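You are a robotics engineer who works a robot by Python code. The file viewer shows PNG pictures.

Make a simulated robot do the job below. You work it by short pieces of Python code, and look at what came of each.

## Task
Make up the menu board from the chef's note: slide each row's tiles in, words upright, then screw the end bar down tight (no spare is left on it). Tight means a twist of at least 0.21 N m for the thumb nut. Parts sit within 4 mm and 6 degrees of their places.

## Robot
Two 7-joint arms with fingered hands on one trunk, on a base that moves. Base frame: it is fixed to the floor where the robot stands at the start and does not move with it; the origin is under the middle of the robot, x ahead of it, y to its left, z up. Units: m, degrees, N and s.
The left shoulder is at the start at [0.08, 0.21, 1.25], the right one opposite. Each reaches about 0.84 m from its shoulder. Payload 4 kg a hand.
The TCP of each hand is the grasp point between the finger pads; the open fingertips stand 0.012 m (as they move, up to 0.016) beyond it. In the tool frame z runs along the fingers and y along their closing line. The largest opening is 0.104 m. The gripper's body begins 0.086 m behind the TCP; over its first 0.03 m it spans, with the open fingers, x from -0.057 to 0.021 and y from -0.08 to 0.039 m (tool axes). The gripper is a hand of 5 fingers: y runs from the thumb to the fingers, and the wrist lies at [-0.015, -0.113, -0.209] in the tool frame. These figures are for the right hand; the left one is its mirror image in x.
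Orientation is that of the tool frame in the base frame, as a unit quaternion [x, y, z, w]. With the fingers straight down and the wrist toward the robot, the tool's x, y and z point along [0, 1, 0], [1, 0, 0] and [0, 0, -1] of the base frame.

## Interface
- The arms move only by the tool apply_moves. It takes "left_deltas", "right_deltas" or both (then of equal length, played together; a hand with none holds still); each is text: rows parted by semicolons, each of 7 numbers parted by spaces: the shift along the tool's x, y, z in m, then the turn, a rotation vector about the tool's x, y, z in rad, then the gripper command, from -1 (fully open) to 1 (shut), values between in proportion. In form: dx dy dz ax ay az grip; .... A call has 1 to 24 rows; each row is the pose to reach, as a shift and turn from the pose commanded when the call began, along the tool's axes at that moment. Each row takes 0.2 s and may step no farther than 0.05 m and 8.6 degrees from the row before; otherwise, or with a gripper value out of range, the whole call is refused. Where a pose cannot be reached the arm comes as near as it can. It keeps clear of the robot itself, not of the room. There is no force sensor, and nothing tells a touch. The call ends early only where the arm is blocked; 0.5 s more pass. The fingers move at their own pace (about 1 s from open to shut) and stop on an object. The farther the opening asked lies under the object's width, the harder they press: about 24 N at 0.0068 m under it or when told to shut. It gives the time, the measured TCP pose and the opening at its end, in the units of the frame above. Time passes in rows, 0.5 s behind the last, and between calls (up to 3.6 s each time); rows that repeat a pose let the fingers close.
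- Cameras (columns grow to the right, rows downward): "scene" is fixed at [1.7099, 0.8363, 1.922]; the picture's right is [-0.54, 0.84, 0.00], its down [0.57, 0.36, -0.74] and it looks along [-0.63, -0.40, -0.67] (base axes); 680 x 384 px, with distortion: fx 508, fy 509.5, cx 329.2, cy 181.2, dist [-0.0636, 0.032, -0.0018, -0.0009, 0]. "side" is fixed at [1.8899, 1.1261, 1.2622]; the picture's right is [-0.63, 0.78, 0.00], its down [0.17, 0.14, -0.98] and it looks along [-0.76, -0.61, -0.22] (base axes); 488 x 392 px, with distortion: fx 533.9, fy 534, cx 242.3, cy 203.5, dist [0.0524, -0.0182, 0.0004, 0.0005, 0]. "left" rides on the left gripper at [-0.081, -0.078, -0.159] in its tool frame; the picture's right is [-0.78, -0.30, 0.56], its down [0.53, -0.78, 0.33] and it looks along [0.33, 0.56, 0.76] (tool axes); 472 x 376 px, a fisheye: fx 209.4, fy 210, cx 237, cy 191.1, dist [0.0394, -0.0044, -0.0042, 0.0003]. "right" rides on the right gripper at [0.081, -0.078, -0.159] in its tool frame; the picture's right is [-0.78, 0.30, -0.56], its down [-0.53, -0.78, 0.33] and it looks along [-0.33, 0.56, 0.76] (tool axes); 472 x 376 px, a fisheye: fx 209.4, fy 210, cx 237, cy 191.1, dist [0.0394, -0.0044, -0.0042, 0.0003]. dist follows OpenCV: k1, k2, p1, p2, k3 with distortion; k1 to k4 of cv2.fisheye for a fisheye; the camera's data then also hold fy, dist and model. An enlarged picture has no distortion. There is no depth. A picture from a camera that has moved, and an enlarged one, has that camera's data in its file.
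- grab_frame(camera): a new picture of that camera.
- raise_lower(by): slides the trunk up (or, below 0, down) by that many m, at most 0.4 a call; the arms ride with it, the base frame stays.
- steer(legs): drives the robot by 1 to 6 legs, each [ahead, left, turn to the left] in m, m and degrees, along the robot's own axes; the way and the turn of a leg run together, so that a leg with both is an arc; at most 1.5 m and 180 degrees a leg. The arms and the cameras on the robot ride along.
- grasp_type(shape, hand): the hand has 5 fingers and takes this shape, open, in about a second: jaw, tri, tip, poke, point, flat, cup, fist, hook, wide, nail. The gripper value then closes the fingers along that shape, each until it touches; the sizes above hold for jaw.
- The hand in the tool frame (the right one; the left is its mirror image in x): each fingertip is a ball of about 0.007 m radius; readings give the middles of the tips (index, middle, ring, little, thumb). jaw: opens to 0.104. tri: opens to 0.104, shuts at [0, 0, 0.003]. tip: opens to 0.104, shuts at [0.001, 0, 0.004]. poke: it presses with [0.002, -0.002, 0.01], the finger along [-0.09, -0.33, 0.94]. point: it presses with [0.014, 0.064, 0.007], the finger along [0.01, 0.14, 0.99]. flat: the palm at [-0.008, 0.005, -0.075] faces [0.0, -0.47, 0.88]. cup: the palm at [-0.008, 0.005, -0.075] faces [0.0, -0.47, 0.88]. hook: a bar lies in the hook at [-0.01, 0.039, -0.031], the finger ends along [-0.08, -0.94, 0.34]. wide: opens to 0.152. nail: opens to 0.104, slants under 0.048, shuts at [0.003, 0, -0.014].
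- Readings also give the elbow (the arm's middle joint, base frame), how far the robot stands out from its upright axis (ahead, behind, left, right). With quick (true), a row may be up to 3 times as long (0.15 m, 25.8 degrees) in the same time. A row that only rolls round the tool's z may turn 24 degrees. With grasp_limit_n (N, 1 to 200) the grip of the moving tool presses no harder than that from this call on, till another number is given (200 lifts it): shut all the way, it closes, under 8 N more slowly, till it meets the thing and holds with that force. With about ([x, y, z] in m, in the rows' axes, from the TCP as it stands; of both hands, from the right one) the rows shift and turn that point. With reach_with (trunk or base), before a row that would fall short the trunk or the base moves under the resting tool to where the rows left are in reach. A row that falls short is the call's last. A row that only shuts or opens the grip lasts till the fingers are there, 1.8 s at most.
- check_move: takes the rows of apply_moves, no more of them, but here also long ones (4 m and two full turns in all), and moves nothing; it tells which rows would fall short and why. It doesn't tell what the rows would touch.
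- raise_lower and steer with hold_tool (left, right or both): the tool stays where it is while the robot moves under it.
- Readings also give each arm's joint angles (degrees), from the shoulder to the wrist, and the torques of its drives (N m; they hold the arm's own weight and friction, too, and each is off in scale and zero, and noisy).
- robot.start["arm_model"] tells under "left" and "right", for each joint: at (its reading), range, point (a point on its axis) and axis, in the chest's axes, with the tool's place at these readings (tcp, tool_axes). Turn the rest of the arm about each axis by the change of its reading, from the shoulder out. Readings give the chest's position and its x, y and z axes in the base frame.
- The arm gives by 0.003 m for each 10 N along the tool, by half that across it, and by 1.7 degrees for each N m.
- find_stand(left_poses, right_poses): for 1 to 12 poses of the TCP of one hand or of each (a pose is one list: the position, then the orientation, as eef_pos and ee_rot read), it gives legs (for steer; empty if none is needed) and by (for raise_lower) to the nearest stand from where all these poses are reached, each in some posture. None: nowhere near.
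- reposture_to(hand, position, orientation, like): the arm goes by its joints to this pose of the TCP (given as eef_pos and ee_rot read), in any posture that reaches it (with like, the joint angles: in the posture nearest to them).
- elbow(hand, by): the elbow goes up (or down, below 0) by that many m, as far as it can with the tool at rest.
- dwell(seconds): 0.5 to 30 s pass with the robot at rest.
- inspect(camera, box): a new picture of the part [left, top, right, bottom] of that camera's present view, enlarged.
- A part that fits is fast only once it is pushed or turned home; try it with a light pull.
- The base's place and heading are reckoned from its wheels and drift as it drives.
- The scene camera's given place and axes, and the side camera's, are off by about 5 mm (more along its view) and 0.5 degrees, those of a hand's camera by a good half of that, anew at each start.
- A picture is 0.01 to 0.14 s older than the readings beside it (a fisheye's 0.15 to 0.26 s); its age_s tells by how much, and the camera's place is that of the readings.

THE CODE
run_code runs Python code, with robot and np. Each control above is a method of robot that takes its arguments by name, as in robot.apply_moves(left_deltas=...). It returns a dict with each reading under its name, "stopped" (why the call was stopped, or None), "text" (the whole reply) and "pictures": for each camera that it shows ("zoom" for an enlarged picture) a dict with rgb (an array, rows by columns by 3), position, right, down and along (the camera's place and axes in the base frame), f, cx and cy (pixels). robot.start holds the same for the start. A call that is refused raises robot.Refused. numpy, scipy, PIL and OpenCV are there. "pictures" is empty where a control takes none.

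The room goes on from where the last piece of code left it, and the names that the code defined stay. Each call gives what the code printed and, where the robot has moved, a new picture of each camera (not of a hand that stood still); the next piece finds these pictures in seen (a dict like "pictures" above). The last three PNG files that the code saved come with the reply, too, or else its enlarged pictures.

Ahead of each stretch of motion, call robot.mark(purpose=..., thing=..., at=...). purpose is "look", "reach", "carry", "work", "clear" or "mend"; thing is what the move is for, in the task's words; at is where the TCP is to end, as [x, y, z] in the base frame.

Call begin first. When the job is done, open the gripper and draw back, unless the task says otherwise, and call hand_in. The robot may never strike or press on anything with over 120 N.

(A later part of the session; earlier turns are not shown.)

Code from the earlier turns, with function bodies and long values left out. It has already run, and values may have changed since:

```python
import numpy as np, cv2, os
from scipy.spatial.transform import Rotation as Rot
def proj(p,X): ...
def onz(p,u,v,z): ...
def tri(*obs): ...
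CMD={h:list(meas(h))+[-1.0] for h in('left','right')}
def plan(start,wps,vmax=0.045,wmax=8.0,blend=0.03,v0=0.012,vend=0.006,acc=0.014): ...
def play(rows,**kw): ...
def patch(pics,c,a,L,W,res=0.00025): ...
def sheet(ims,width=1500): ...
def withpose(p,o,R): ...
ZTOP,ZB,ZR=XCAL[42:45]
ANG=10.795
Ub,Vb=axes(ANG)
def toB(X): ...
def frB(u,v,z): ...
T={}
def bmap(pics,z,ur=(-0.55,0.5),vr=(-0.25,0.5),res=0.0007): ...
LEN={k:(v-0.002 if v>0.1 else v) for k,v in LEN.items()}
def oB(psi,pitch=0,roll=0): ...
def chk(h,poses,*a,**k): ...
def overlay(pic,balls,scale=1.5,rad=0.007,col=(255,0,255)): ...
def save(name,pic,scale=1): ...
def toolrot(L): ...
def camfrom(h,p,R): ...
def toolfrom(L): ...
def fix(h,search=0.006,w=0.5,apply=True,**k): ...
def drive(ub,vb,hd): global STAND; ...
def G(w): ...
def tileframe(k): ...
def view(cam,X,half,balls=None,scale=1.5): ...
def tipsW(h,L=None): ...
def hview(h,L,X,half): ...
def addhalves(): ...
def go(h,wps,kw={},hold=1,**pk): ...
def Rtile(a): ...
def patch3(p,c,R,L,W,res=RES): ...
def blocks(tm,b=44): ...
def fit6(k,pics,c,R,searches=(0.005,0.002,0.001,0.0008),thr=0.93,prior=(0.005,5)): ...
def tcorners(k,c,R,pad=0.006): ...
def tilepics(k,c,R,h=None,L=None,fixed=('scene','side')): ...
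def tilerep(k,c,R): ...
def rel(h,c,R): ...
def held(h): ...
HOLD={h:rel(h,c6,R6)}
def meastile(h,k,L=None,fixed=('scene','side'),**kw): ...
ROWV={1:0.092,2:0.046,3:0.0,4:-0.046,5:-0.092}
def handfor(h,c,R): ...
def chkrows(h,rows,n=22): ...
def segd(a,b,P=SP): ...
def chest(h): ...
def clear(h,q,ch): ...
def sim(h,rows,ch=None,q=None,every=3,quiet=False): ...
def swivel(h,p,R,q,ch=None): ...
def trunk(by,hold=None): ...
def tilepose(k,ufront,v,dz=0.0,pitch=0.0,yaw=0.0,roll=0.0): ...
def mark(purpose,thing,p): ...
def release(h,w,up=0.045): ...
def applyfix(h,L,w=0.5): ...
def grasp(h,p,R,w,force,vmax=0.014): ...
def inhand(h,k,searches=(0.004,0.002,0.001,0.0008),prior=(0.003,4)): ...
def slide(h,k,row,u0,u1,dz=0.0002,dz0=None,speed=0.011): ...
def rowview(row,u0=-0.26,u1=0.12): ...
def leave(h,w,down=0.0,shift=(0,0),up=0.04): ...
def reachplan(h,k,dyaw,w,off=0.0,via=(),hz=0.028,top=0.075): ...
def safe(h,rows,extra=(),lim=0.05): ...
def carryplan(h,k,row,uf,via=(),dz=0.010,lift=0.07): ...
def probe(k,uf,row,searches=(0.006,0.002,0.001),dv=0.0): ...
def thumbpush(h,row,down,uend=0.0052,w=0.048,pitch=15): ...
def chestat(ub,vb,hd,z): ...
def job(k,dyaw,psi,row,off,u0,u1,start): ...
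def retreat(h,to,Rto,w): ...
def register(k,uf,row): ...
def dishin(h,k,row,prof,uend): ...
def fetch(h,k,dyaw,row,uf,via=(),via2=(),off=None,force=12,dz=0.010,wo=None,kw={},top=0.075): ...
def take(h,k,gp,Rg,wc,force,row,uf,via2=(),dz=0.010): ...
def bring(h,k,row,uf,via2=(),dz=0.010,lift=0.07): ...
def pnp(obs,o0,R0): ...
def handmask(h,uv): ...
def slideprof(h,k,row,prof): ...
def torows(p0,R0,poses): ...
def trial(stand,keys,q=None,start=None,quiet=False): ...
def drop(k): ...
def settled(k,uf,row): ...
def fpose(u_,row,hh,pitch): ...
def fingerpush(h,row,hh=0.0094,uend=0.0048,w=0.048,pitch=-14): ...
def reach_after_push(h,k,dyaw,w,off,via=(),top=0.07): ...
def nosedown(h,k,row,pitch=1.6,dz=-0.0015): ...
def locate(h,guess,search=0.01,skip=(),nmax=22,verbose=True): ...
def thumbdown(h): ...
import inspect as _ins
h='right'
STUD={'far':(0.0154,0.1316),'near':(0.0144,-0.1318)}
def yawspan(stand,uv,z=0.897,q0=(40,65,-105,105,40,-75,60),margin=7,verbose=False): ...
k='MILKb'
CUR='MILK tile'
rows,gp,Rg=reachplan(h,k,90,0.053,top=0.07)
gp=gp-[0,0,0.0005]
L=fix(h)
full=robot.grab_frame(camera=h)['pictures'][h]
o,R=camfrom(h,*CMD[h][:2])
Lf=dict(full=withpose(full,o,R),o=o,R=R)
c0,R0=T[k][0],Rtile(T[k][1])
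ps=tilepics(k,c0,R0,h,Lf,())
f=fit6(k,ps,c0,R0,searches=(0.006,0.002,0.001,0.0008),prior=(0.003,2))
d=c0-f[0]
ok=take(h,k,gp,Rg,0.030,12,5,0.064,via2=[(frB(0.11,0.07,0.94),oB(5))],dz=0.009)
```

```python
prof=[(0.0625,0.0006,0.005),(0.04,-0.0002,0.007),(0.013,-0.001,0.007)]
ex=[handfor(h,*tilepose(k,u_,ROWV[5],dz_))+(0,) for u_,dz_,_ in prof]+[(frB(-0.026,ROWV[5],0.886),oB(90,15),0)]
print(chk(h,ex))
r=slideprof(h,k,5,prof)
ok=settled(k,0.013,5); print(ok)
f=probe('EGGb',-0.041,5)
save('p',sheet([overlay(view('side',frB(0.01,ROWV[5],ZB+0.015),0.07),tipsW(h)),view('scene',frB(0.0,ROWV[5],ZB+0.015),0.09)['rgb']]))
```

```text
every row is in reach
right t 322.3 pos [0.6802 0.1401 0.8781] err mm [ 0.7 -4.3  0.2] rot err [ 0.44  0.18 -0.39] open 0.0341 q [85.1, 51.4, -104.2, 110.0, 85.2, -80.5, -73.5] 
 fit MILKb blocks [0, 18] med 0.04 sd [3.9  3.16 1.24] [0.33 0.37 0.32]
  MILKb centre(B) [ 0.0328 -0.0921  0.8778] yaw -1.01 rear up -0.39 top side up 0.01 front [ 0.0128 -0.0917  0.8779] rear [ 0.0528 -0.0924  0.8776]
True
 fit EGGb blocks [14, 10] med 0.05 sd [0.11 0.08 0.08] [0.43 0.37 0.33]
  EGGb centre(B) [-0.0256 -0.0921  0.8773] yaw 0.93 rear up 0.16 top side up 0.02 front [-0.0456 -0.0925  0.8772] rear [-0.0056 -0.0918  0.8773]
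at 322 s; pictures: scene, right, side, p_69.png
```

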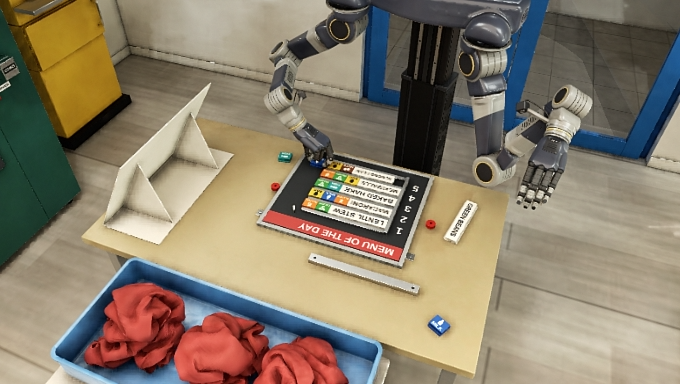

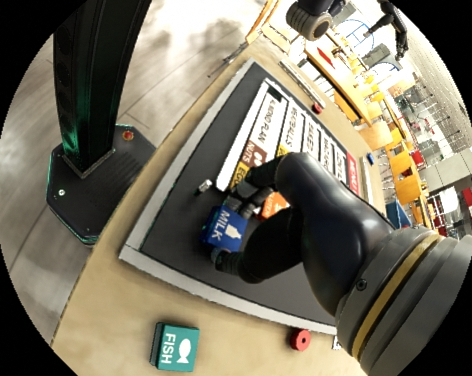

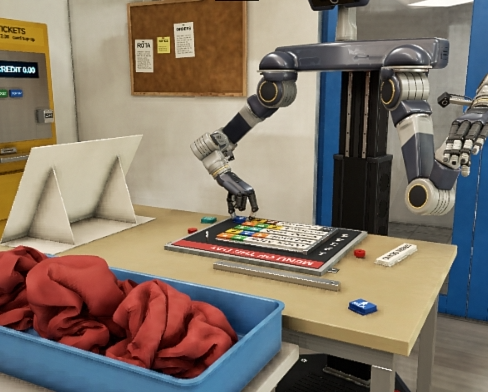

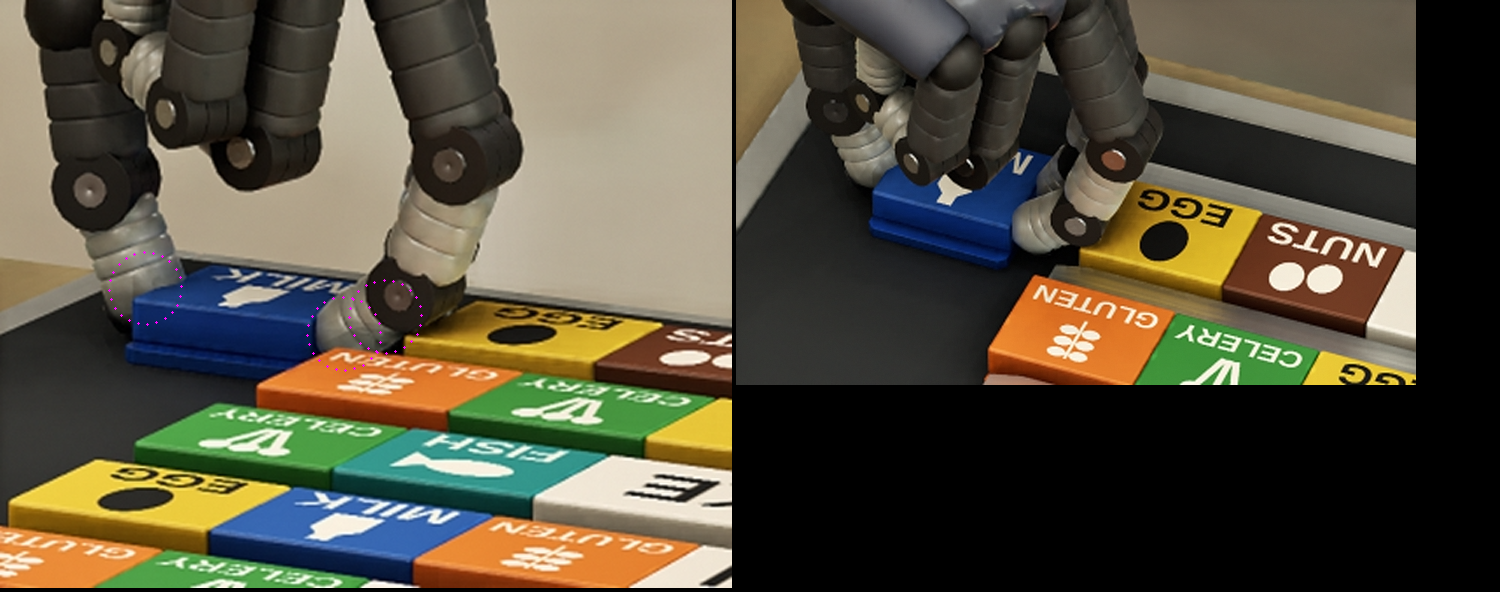

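```python
print(thumbdown(h))
r=thumbpush(h,5,thumbdown(h))
f=probe('FLAN',-0.2487,5); f=probe('NUTS',-0.1187,5)
save('p',sheet([overlay(view('side',frB(-0.02,ROWV[5],ZB+0.015),0.07),tipsW(h)),rowview(5)]))
```

```text
0.0005734972041291364
thumb from [ 0.0637 -0.091   0.8742] 15
right t 326.3 pos [0.6689 0.1942 0.8838] err mm [ 1.1 -5.7 -1.5] rot err [-0.33 -0.2  -0.75] open 0.0495 q [88.5, 44.5, -106.9, 108.1, 92.5, -78.7, -79.0] 
 fit FLAN blocks [114, 114] med 0.05 sd [0.03 0.02 0.02] [0.03 0.11 0.04]
  FLAN centre(B) [-0.1838 -0.0911  0.8774] yaw -0.04 rear up -0.01 top side up -0.08 front [-0.2488 -0.091   0.8774] rear [-0.1188 -0.0911  0.8774]
 fit NUTS blocks [28, 28] med 0.02 sd [0.07 0.04 0.04] [0.18 0.22 0.17]
  NUTS centre(B) [-0.0986 -0.0916  0.8773] yaw -0.50 rear up -0.09 top side up -0.08 front [-0.1186 -0.0914  0.8773] rear [-0.0786 -0.0918  0.8773]
at 326 s; pictures: scene, right, side, p_70.png
```

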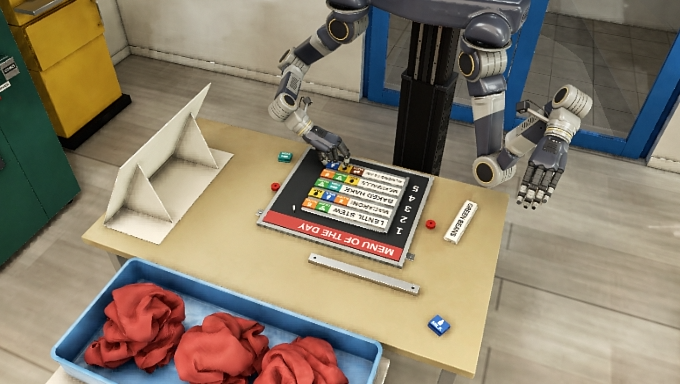

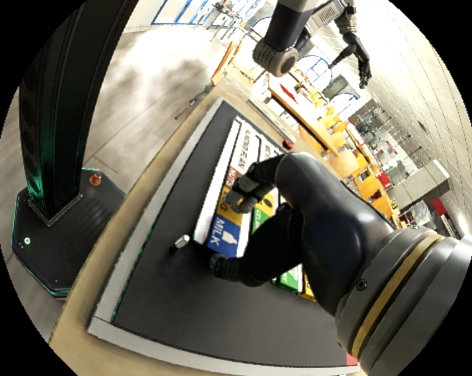

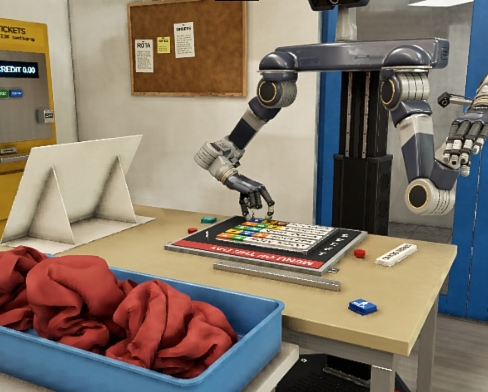

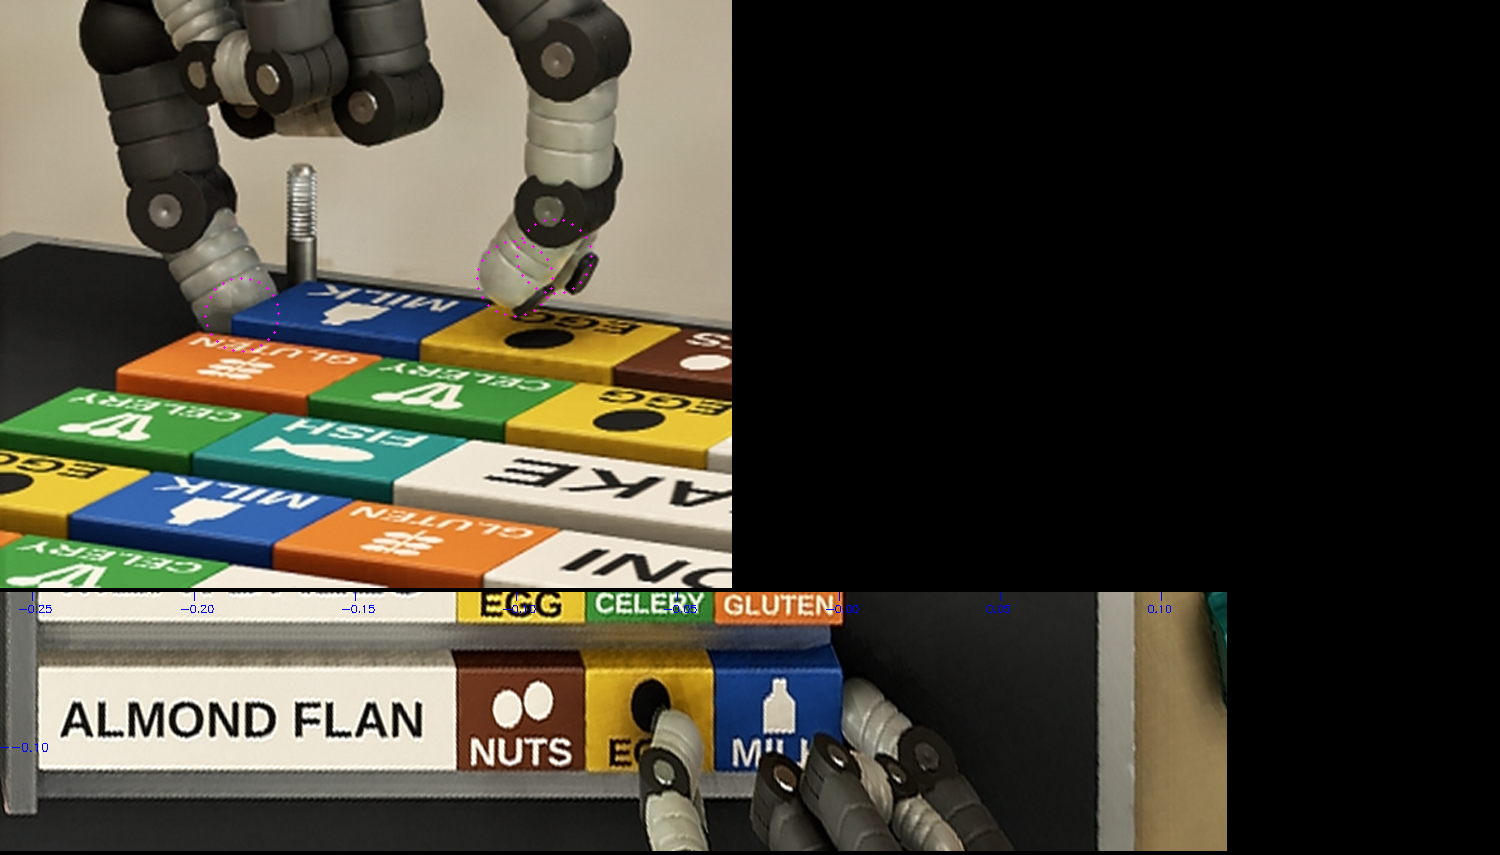

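```python
def loc2(X,half=0.022,res=0.0001,ext=0.02,cams=('scene','side'),ps=None):
    B=toB(X); ps=ps or [view(c_,X,half if c_=='side' else half*1.6) for c_ in cams]
    return ps,[bmap([p_],B[2],(B[0]-ext,B[0]+ext),(B[1]-ext,B[1]+ext),res) for p_ in ps]
pA,iA=loc2(frB(-0.3703,0.2645,0.865)); pB,iB=loc2(frB(-0.1048,0.2645,0.865))
save('p',sheet(iA+iB))
save('q',sheet([pA[0]['rgb'],pA[1]['rgb'],pB[0]['rgb'],pB[1]['rgb']]))
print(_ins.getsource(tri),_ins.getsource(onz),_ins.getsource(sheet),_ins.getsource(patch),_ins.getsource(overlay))
```

```text
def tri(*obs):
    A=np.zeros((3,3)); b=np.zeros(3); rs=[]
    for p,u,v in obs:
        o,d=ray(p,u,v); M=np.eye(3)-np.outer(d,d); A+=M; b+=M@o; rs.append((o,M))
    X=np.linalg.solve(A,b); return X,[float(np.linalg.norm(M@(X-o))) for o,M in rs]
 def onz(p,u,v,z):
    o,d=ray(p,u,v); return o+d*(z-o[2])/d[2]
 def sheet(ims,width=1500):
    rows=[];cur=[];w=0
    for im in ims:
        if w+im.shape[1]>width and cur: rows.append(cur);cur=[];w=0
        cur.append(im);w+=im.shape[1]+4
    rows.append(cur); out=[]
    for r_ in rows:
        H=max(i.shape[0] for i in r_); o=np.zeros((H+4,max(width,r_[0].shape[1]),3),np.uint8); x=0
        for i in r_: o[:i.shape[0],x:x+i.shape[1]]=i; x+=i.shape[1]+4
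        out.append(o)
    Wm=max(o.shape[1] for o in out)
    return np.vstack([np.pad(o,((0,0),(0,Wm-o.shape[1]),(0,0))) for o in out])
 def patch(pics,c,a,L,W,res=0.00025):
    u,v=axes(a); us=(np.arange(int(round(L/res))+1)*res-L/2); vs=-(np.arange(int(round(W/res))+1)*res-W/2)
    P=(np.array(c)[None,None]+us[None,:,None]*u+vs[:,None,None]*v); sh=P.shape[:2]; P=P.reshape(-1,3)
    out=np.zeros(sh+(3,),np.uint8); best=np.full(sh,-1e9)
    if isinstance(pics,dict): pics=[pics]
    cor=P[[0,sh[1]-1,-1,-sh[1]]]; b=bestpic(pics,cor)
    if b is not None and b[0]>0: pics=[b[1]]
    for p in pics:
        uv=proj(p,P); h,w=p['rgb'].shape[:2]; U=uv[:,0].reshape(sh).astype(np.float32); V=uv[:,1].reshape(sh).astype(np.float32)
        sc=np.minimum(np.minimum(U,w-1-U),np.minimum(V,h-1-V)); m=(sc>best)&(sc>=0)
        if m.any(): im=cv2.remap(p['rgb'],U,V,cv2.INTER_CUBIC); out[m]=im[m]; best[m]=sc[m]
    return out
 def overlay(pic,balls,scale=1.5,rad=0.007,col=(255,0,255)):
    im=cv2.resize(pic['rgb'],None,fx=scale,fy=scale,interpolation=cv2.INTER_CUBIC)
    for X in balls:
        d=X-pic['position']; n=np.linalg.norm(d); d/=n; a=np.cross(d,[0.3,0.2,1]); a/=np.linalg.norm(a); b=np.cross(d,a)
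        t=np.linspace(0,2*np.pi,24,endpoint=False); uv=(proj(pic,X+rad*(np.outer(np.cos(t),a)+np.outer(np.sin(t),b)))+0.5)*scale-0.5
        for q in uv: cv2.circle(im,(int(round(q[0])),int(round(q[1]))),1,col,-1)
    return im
at 326 s; pictures: p_71.png, q_72.png
```

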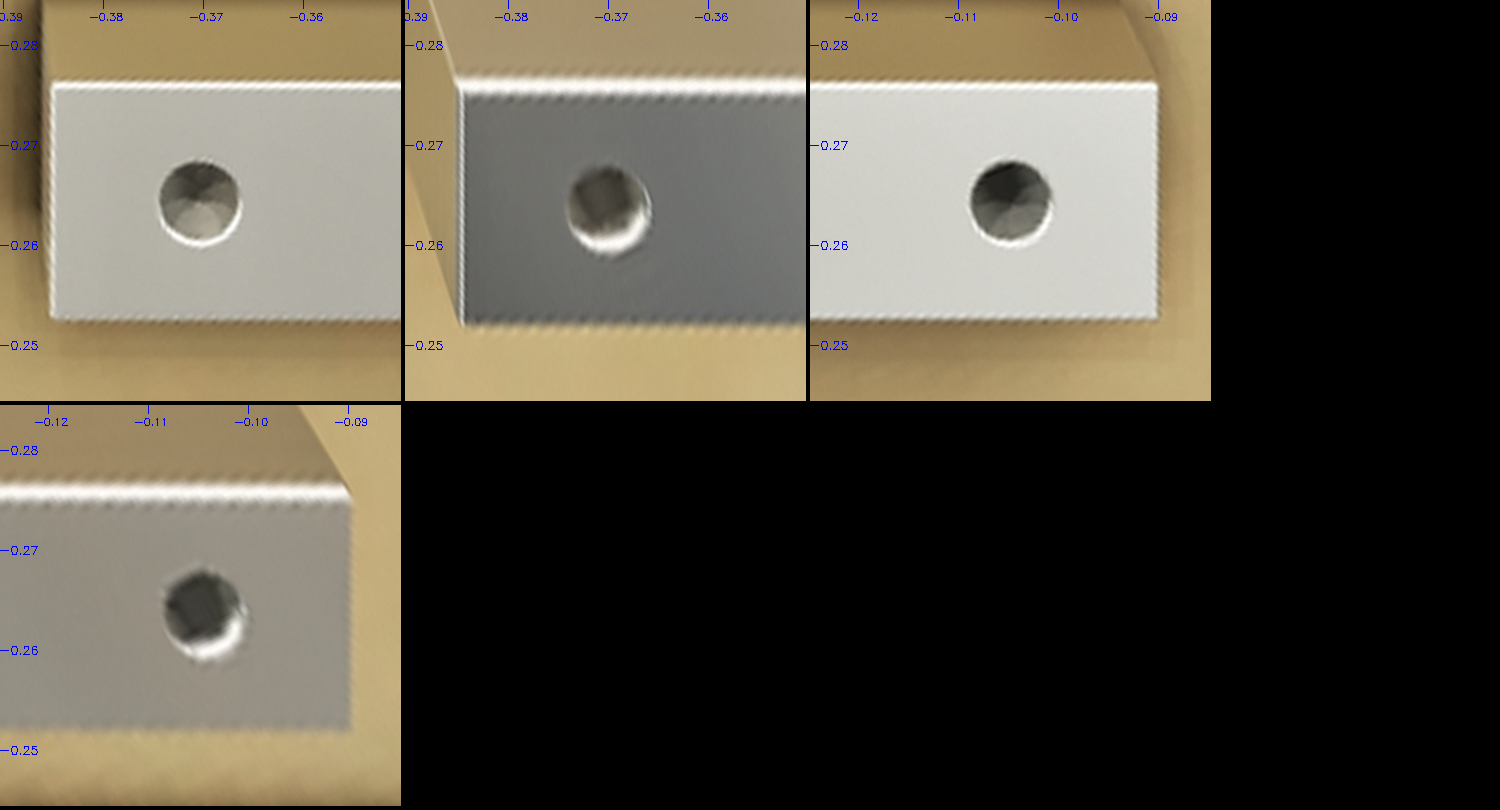

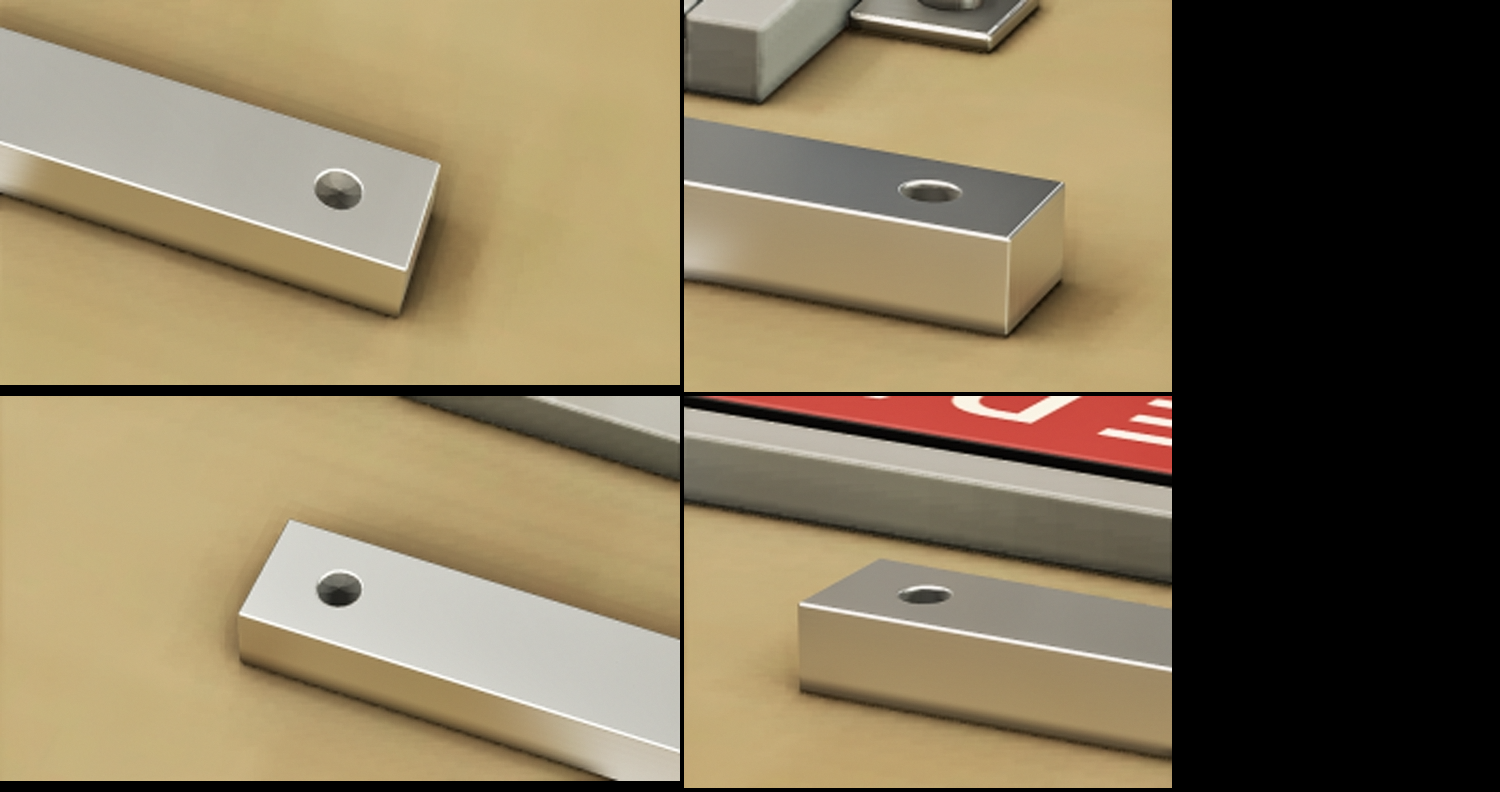

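```python
register('FLAN',-0.2487,5); register('NUTS',-0.1187,5)
L=fix(h,apply=False)
def studmarks(pic,uv,ztop=0.8935,scale=1.0):
    im=cv2.resize(pic['rgb'],None,fx=scale,fy=scale,interpolation=cv2.INTER_CUBIC); t=np.linspace(0,2*np.pi,20,endpoint=False)
    for z_,r_ in((ztop,0.002),(ZB,0.003)):
        P=frB(*uv,z_)+r_*(np.outer(np.cos(t),Ub)+np.outer(np.sin(t),Vb))
        for q in (proj(pic,P)+0.5)*scale-0.5: cv2.circle(im,(int(round(q[0])),int(round(q[1]))),1,(255,0,255),-1)
    return im
SPIC={}
SPIC['far']=[view('scene',frB(*STUD['far'],0.88),0.04),view('side',frB(*STUD['far'],0.88),0.03)]
SPIC['near']=[view('scene',frB(*STUD['near'],0.88),0.04),view('side',frB(*STUD['near'],0.88),0.03),hview(h,L,frB(*STUD['near'],0.88),22)]
save('p',sheet([studmarks(p_,STUD[n_],scale=1.0) for n_ in SPIC for p_ in SPIC[n_]]))
```

```text
fit FLAN blocks [114, 114] med 0.05 sd [0.03 0.02 0.02] [0.03 0.11 0.04]
  FLAN centre(B) [-0.1838 -0.0911  0.8774] yaw -0.04 rear up -0.01 top side up -0.08 front [-0.2488 -0.091   0.8774] rear [-0.1188 -0.0911  0.8774]
 fit NUTS blocks [28, 28] med 0.02 sd [0.07 0.04 0.04] [0.18 0.22 0.17]
  NUTS centre(B) [-0.0986 -0.0916  0.8773] yaw -0.50 rear up -0.09 top side up -0.08 front [-0.1186 -0.0914  0.8773] rear [-0.0786 -0.0918  0.8773]
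too few ['FLAN_f'] ['FLAN_f', 'n5', 'n4']
Traceback (most recent call last):
  File "code125", line 11, in <module>
    SPIC['near']=[view('scene',frB(*STUD['near'],0.88),0.04),view('side',frB(*STUD['near'],0.88),0.03),hview(h,L,frB(*STUD['near'],0.88),22)]
                                                                                                       ~~~~~^^^^^^^^^^^^^^^^^^^^^^^^^^^^^^^^
  File "code24", line 13, in hview
    z_=zoomat(h,L['full'],np.atleast_2d(X),half); return withpose(z_,L['o'],L['R'])
                ~^^^^^^^^
TypeError: 'NoneType' object is not subscriptable
at 326 s; pictures: 1291_zoom.png, 1292_zoom.png, 1293_zoom.png
```

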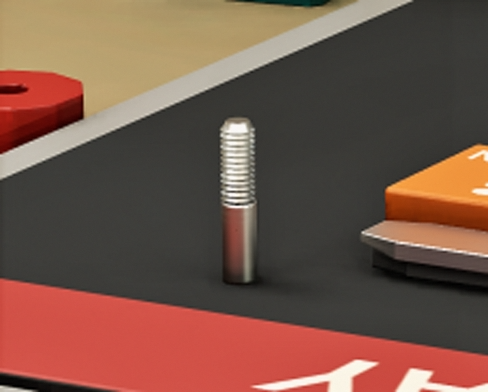

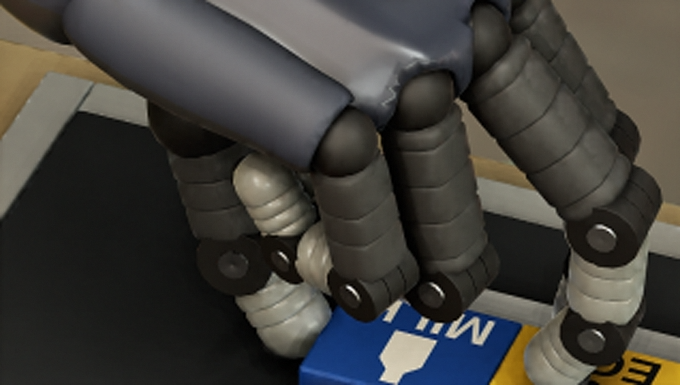

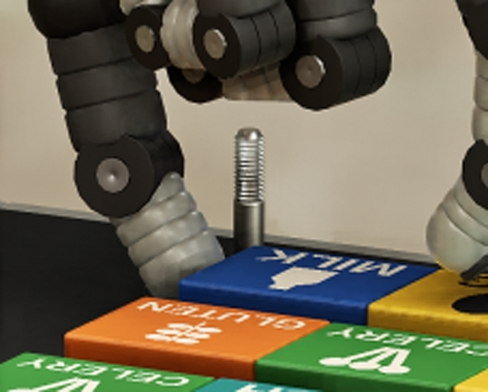

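```python
k='BAR'; CUR='end bar'
T['BAR']=[frB(-0.2376,0.2646,0.8654),ANG]; LEN['BAR']=0.296
gp=frB(-0.2376,0.2646,0.8654+0.001); Rg=oB(0); p,R,g=CMD[h]
wps=[(p+Ub*0.008+[0,0,0.004],R,None,0.008),(p+Ub*0.012+[0,0,0.05],R,None),(frB(-0.11,0.10,0.945),oB(45),G(0.038)),(gp+[0,0,0.07],Rg,None),(gp+[0,0,0.028],Rg,None,0.02)]
rows=plan(CMD[h],wps,vmax=0.045,wmax=8.3,blend=0.025,v0=0.004,vend=0.003)
if safe(h,rows,[(gp,Rg,0)],lim=0.035):
    mark('reach',CUR,gp); r=play({h:rows+[rows[-1]]*3})
    L=fix(h)
    if L: save('p',sheet([overlay(hview(h,L,gp,60),tipsW(h)),overlay(view('side',gp+[0,0,0.02],0.07),tipsW(h))]))
```

```text
18 rows; every row is in reach ; clear 0.132 elbow min z 1.04 end [ 0.   -0.05  1.11] [-19.  63. -69.  40.  27. -58.  56.] True
right t 331.3 pos [0.9803 0.4701 0.895 ] err mm [ 2.1 -5.7  0.6] rot err [ 0.1  -0.23 -0.24] open 0.0396 q [-17.2, 64.4, -67.1, 45.2, 26.3, -62.8, 55.4] 
right n 4 rms 0.04 worst MENU 0.06 sd mm [0.78 0.39 0.36]
 TCP(B) [-0.2384  0.2632  0.8957] minus cmd (u,v,z mm) [-0.8 -1.4  1.3] rot [0.04 0.1  0.19]
at 331 s; pictures: scene, right, side, p_73.png
```

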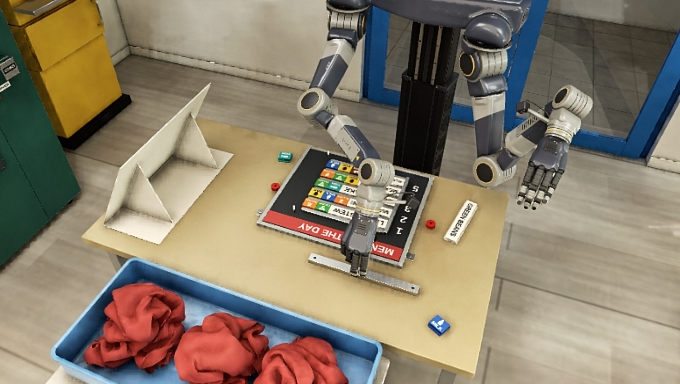

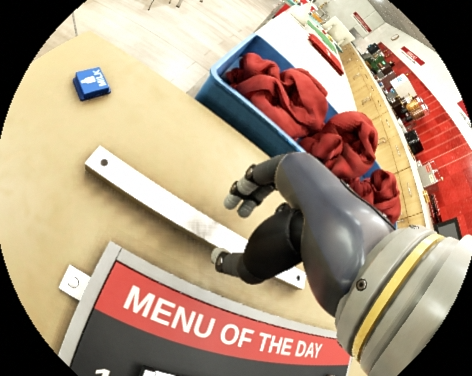

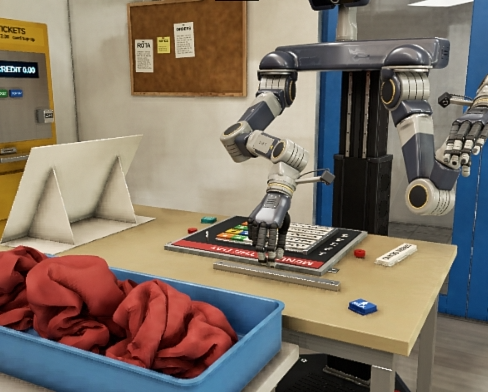

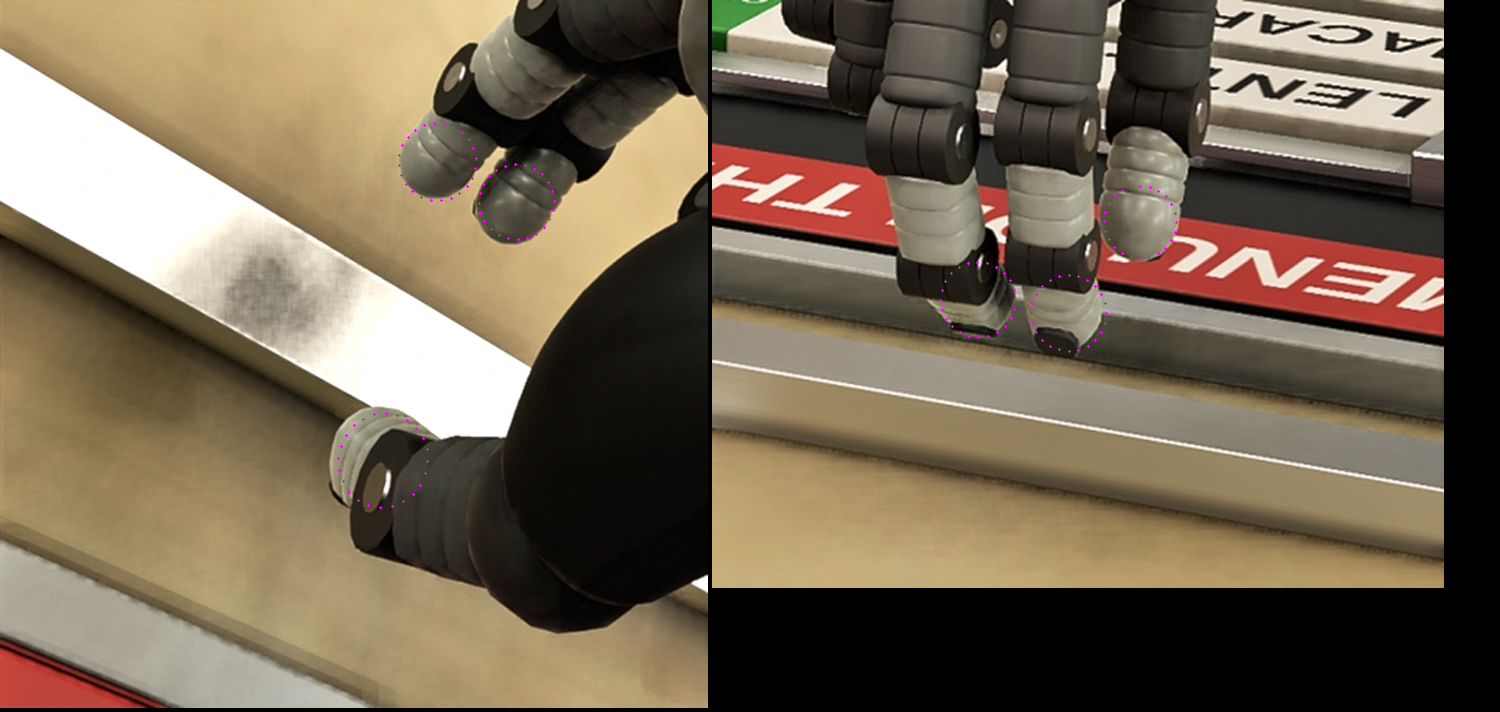

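```python
SPIC={n_:[view('scene',frB(*STUD[n_],0.88),0.04),view('side',frB(*STUD[n_],0.88),0.03)] for n_ in STUD}
def crop(pic,X,hw,scale,draw=None):
    uv=proj(pic,X)[0]; x0,y0=int(round(uv[0]-hw[0])),int(round(uv[1]-hw[1])); x0=max(x0,0); y0=max(y0,0)
    im=cv2.resize(pic['rgb'][y0:y0+2*hw[1],x0:x0+2*hw[0]],None,fx=scale,fy=scale,interpolation=cv2.INTER_CUBIC)
    if draw is not None:
        for q in (proj(pic,draw)-[x0,y0]+0.5)*scale-0.5: cv2.circle(im,(int(round(q[0])),int(round(q[1]))),1,(255,0,255),-1)
    return im
def ring(X,r_,n=24,R=None):
    t=np.linspace(0,2*np.pi,n,endpoint=False); e1,e2=(Ub,Vb) if R is None else (R.apply([1,0,0]),R.apply([0,1,0])); return X+r_*(np.outer(np.cos(t),e1)+np.outer(np.sin(t),e2))
def studpts(uv,zt): return np.vstack([ring(frB(*uv,zt),0.0018),ring(frB(*uv,ZB+0.014),0.003),ring(frB(*uv,ZB),0.003)])
save('p',sheet([crop(p_,frB(*STUD[n_],0.88),(45,110),4,studpts(STUD[n_],0.8935)) for n_ in SPIC for p_ in SPIC[n_]]))
```

```text
at 331 s; pictures: p_74.png
```

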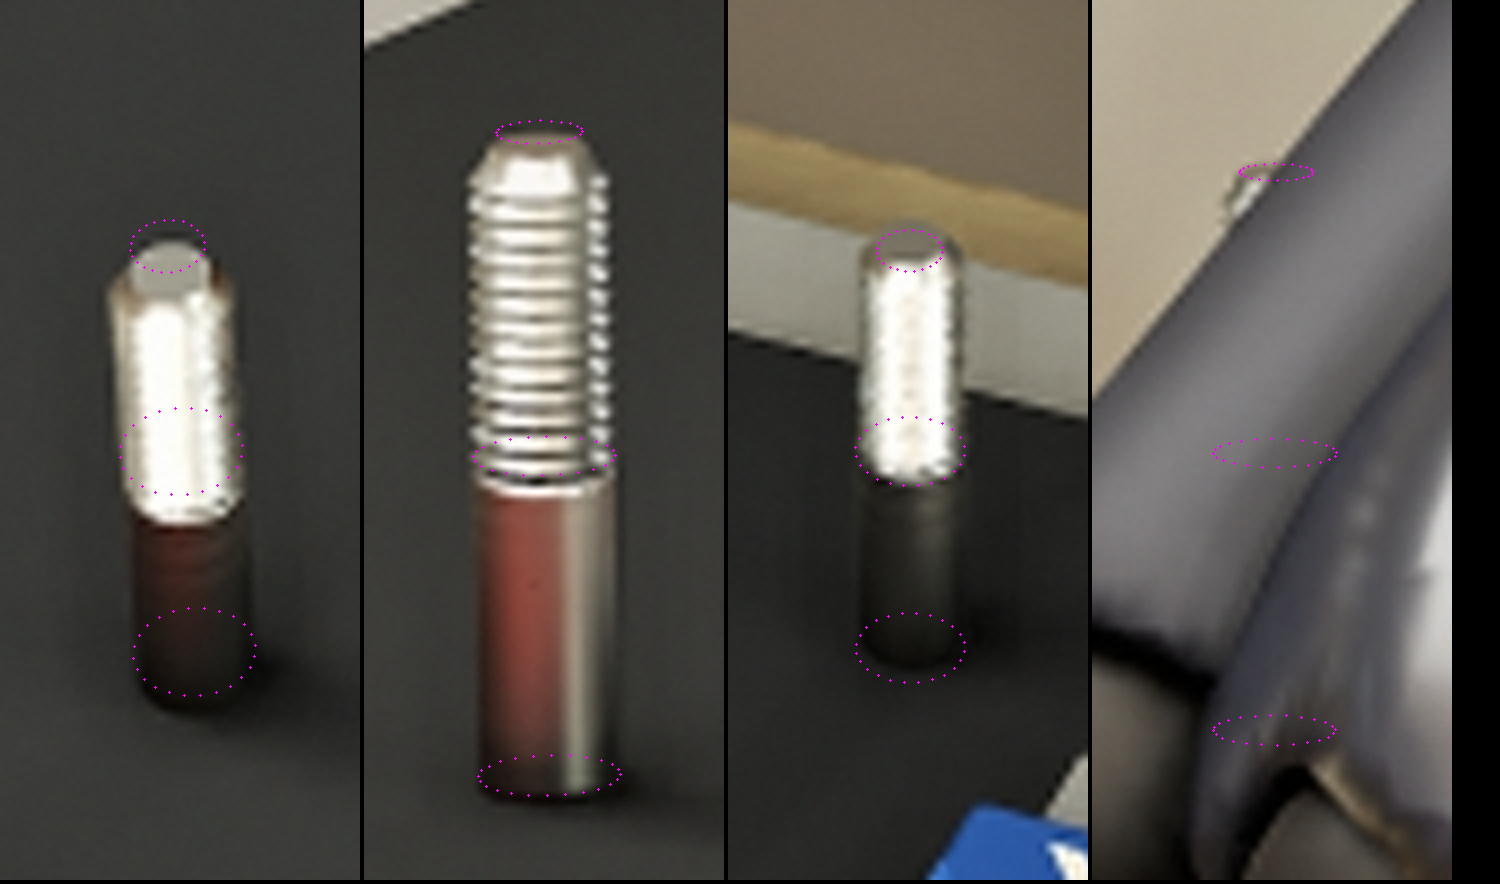

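```python
def off(pic,X,dx,dy,scale=4): uv=proj(pic,X)[0]; return (pic,uv[0]+dx/scale,uv[1]+dy/scale)
Xf=frB(*STUD['far'],0.8935); Xn=frB(*STUD['near'],0.8935)
X,e=tri(off(SPIC['far'][0],Xf,1,22),off(SPIC['far'][1],Xf,-2,10)); print(toB(X),e)
X2=onz(*off(SPIC['near'][0],Xn,1,-7),X[2]); print(toB(X2),np.linalg.norm(X-X2))
STUD={'far':tuple(toB(X)[:2]),'near':tuple(toB(X2)[:2])}; ZS=X[2]
save('p',sheet([crop(p_,frB(*STUD[n_],0.88),(45,110),4,studpts(STUD[n_],ZS)) for n_ in SPIC for p_ in SPIC[n_]]))
```

```text
[0.0147 0.1329 0.8935] [2.9129776825737788e-05, 2.91297768259019e-05]
[ 0.0146 -0.1324  0.8935] 0.2653362339566366
at 331 s; pictures: p_75.png
```

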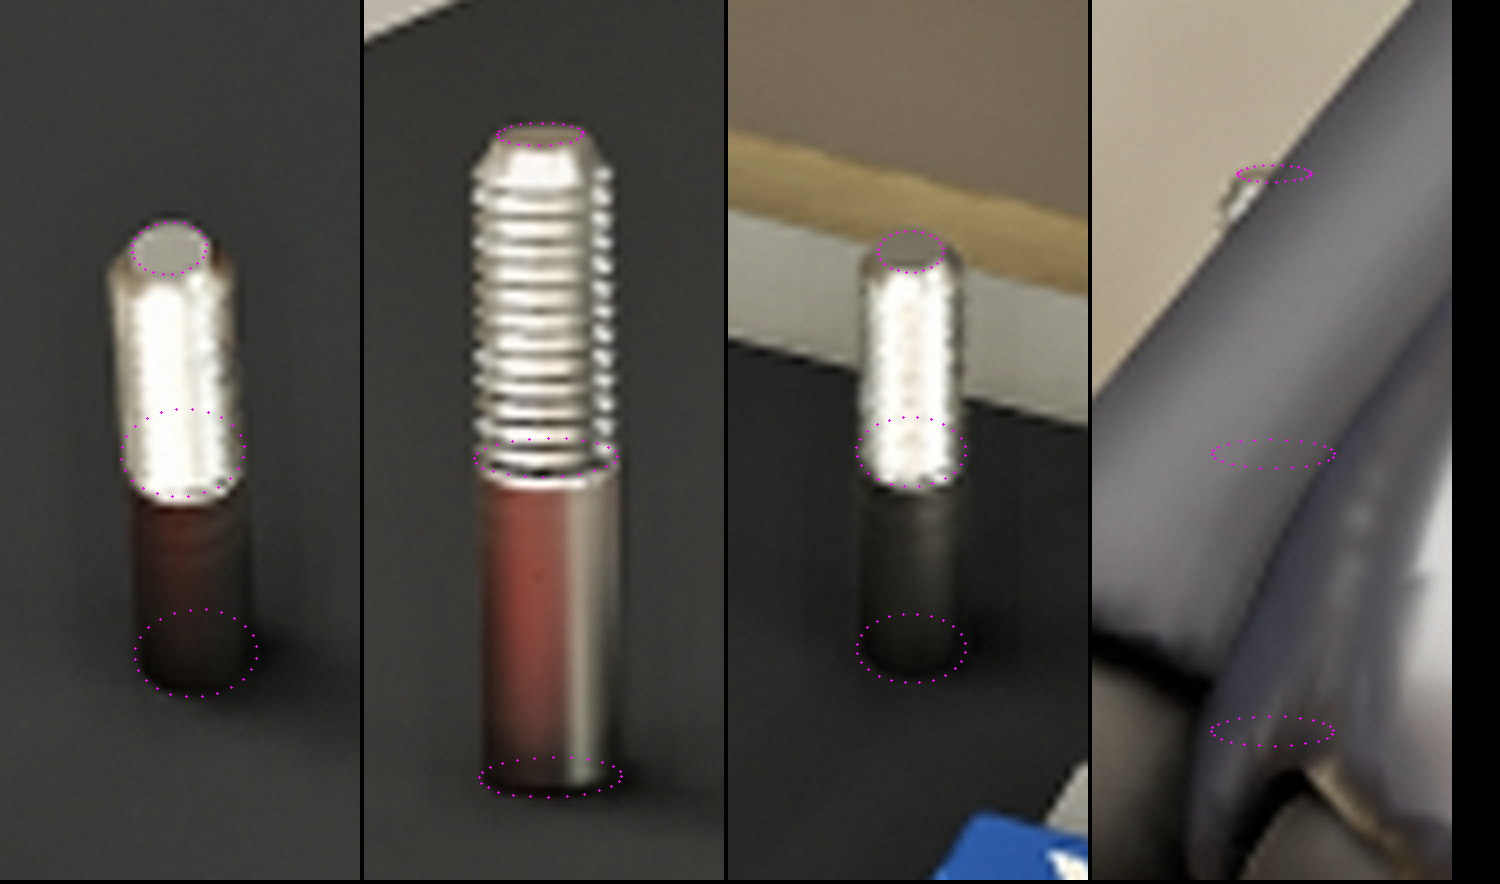

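```python
from scipy import ndimage as ndi
def circfit(pic,X,r0=0.004,search=0.003,res=0.00005,R=None):
    ext=r0+search+0.0015; im=patch([pic],X,ANG,2*ext,2*ext,res).astype(np.float32).mean(2); n=im.shape[0]; c0=(n-1)/2
    im=ndi.gaussian_filter(im,2.5); gy,gx=np.gradient(im); t=np.linspace(0,2*np.pi,72,endpoint=False); ct,st=np.cos(t),np.sin(t)
    def score(cx,cy,r):
        xs=cx[...,None]+r*ct; ys=cy[...,None]+r*st
        g_=ndi.map_coordinates(gx,[ys,xs],order=1)*ct+ndi.map_coordinates(gy,[ys,xs],order=1)*st
        return np.sqrt(np.abs(g_)).mean(-1)
    s=np.arange(-search,search+1e-9,0.0002)/res; CX,CY=np.meshgrid(c0+s,c0+s); S_=score(CX,CY,r0/res); i=np.unravel_index(S_.argmax(),S_.shape); cx,cy=CX[i],CY[i]
    s=np.arange(-6,6.1,0.5); CX,CY=np.meshgrid(cx+s,cy+s); best=None
    for r in (r0/res+np.array([-2,0,2,4])):
        S_=score(CX,CY,r); i=np.unravel_index(S_.argmax(),S_.shape)
        if best is None or S_[i]>best[0]: best=(S_[i],CX[i],CY[i],r)
    Y=X+Ub*(best[1]-c0)*res-Vb*(best[2]-c0)*res
    return Y,best[0],best[3]*res
def handcam(h):
    full=robot.grab_frame(camera=h)['pictures'][h]; o,R=camfrom(h,*CMD[h][:2]); return dict(full=withpose(full,o,R),o=o,R=R)
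def hole3(X,Lh=None,cams=('scene','side'),search=0.003,r0=0.004):
    ps=[view(c_,X,0.022 if c_=='side' else 0.035) for c_ in cams]+([hview(h,Lh,X,14)] if Lh else []); obs=[]; ims=[]
    for p_ in ps:
        Y,s,r_=circfit(p_,X,r0,search); uv=proj(p_,Y)[0]; obs.append((p_,uv[0],uv[1]))
        rad=np.ptp(proj(p_,ring(Y,0.009))[:,0])/2; sc_=180/rad
        ims.append(crop(p_,Y,(int(rad),int(rad*0.8)),sc_,ring(Y,r_)))
        print('   on plane',toB(Y),'s %.2f r %.2f'%(s,r_*1000))
    if len(obs)>1:
        Z,e=tri(*obs); print('  hole',toB(Z),(np.array(e)*1000).round(2))
    else: Z=Y
    return Z,ims,obs
A,ia,_=hole3(frB(-0.3704,0.2646,0.8654),L); B_,ib,_=hole3(frB(-0.1048,0.2646,0.8654),L)
save('p',sheet(ia+ib,1120)); print(np.linalg.norm(A-B_))
```

```text
on plane [-0.3705  0.2648  0.8654] s 3.01 r 3.90
   on plane [-0.3703  0.2646  0.8654] s 2.14 r 4.20
   on plane [-0.3702  0.2644  0.8654] s 4.53 r 4.00
  hole [-0.3703  0.2645  0.8653] [0.15 0.11 0.11]
   on plane [-0.105   0.2647  0.8654] s 3.32 r 3.90
   on plane [-0.1052  0.2645  0.8654] s 1.99 r 4.10
   on plane [-0.1051  0.2642  0.8654] s 3.80 r 3.90
  hole [-0.105   0.2643  0.8652] [0.22 0.18 0.08]
0.265354396416625
at 331 s; pictures: p_76.png
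```

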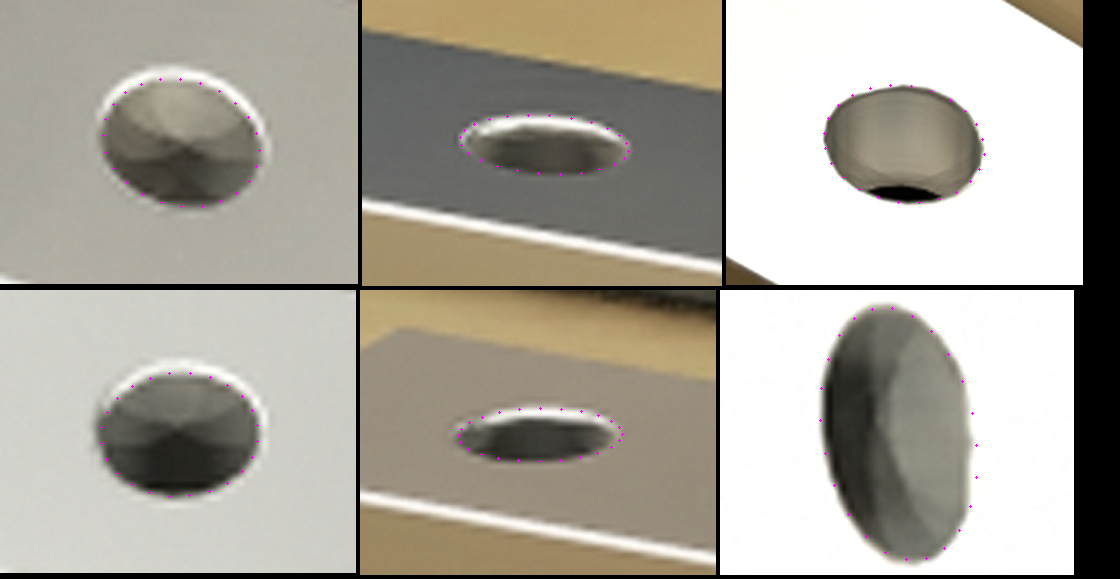

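```python
gp=frB(-0.23765,0.2645,0.8654+0.0003)
r=grasp(h,gp,Rg,0.013,24)
r=robot.dwell(seconds=0.5) if False else r
A,ia,_=hole3(frB(-0.3703,0.2645,0.8654)); B_,ib,_=hole3(frB(-0.105,0.2644,0.8654))
L=fix(h,apply=False)
def barframe(A,B):
    x=(B-A)/np.linalg.norm(B-A); y=np.cross([0,0,1],x); y/=np.linalg.norm(y); return (A+B)/2,Rot.from_matrix(np.c_[x,y,np.cross(x,y)])
HOLD[h]=rel(h,*barframe(A,B_)); print(HOLD[h][0]*1000)
SN,SF=frB(*STUD['near'],ZS),frB(*STUD['far'],ZS)
def barpose(ztop): c,R=barframe(SN,SF); return np.r_[c[:2],ztop],R
ph,Rh=handfor(h,*barpose(ZS+0.014+0.010)); print(toB(ph),(Rh*oB(90).inv()).as_rotvec(degrees=True))
wps=[(CMD[h][0]+[0,0,0.08],None,None),(ph+[0,0,0.03],Rh,None),(ph,Rh,None,0.012)]
rows=plan(CMD[h],wps,vmax=0.035,wmax=7.0,blend=0.035,v0=0.005,vend=0.003,acc=0.008)
print(safe(h,rows,[handfor(h,*barpose(ZB+0.024))+(0,)],lim=0.035))
save('p',sheet([overlay(view('side',gp+[0,0,0.01],0.05),tipsW(h))]))
```

```text
right t 333.6 pos [0.9824 0.4694 0.8641] err mm [ 4.3 -6.5 -1.6] rot err [ 0.1  -0.23 -0.08] open 0.0179 q [-18.8, 62.4, -67.1, 40.8, 25.0, -58.2, 55.8] 
[[0.0087, 0.0151, 0.0042], [-0.0084, 0.0147, 0.0034]] [-0.0003, -0.018, 0.0014]
   on plane [-0.3704  0.2642  0.8654] s 3.11 r 3.90
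   on plane [-0.37    0.2641  0.8654] s 2.13 r 4.10
  hole [-0.3703  0.2645  0.8656] [0.12 0.12]
   on plane [-0.1049  0.2642  0.8654] s 3.34 r 3.90
   on plane [-0.1049  0.2638  0.8654] s 1.97 r 4.00
  hole [-0.105   0.2642  0.8655] [0.15 0.15]
right n 3 rms 0.04 worst MENU 0.04 sd mm [0.67 0.51 0.36]
 TCP(B) [-0.2369  0.2649  0.8665] minus cmd (u,v,z mm) [0.8 0.4 0.8] rot [0.03 0.1  0.18]
[-0.0184 -0.1568  0.1395]
[0.0145 0.0002 0.9176] [ 0.0037 -0.0196  0.0254]
21 rows; every row is in reach ; clear 0.125 elbow min z 1.04 end [ 0.24 -0.26  1.04] [ 60.  48. -84.  95.  84. -85. -70.] True
True
at 334 s; pictures: scene, right, side, p_77.png
```

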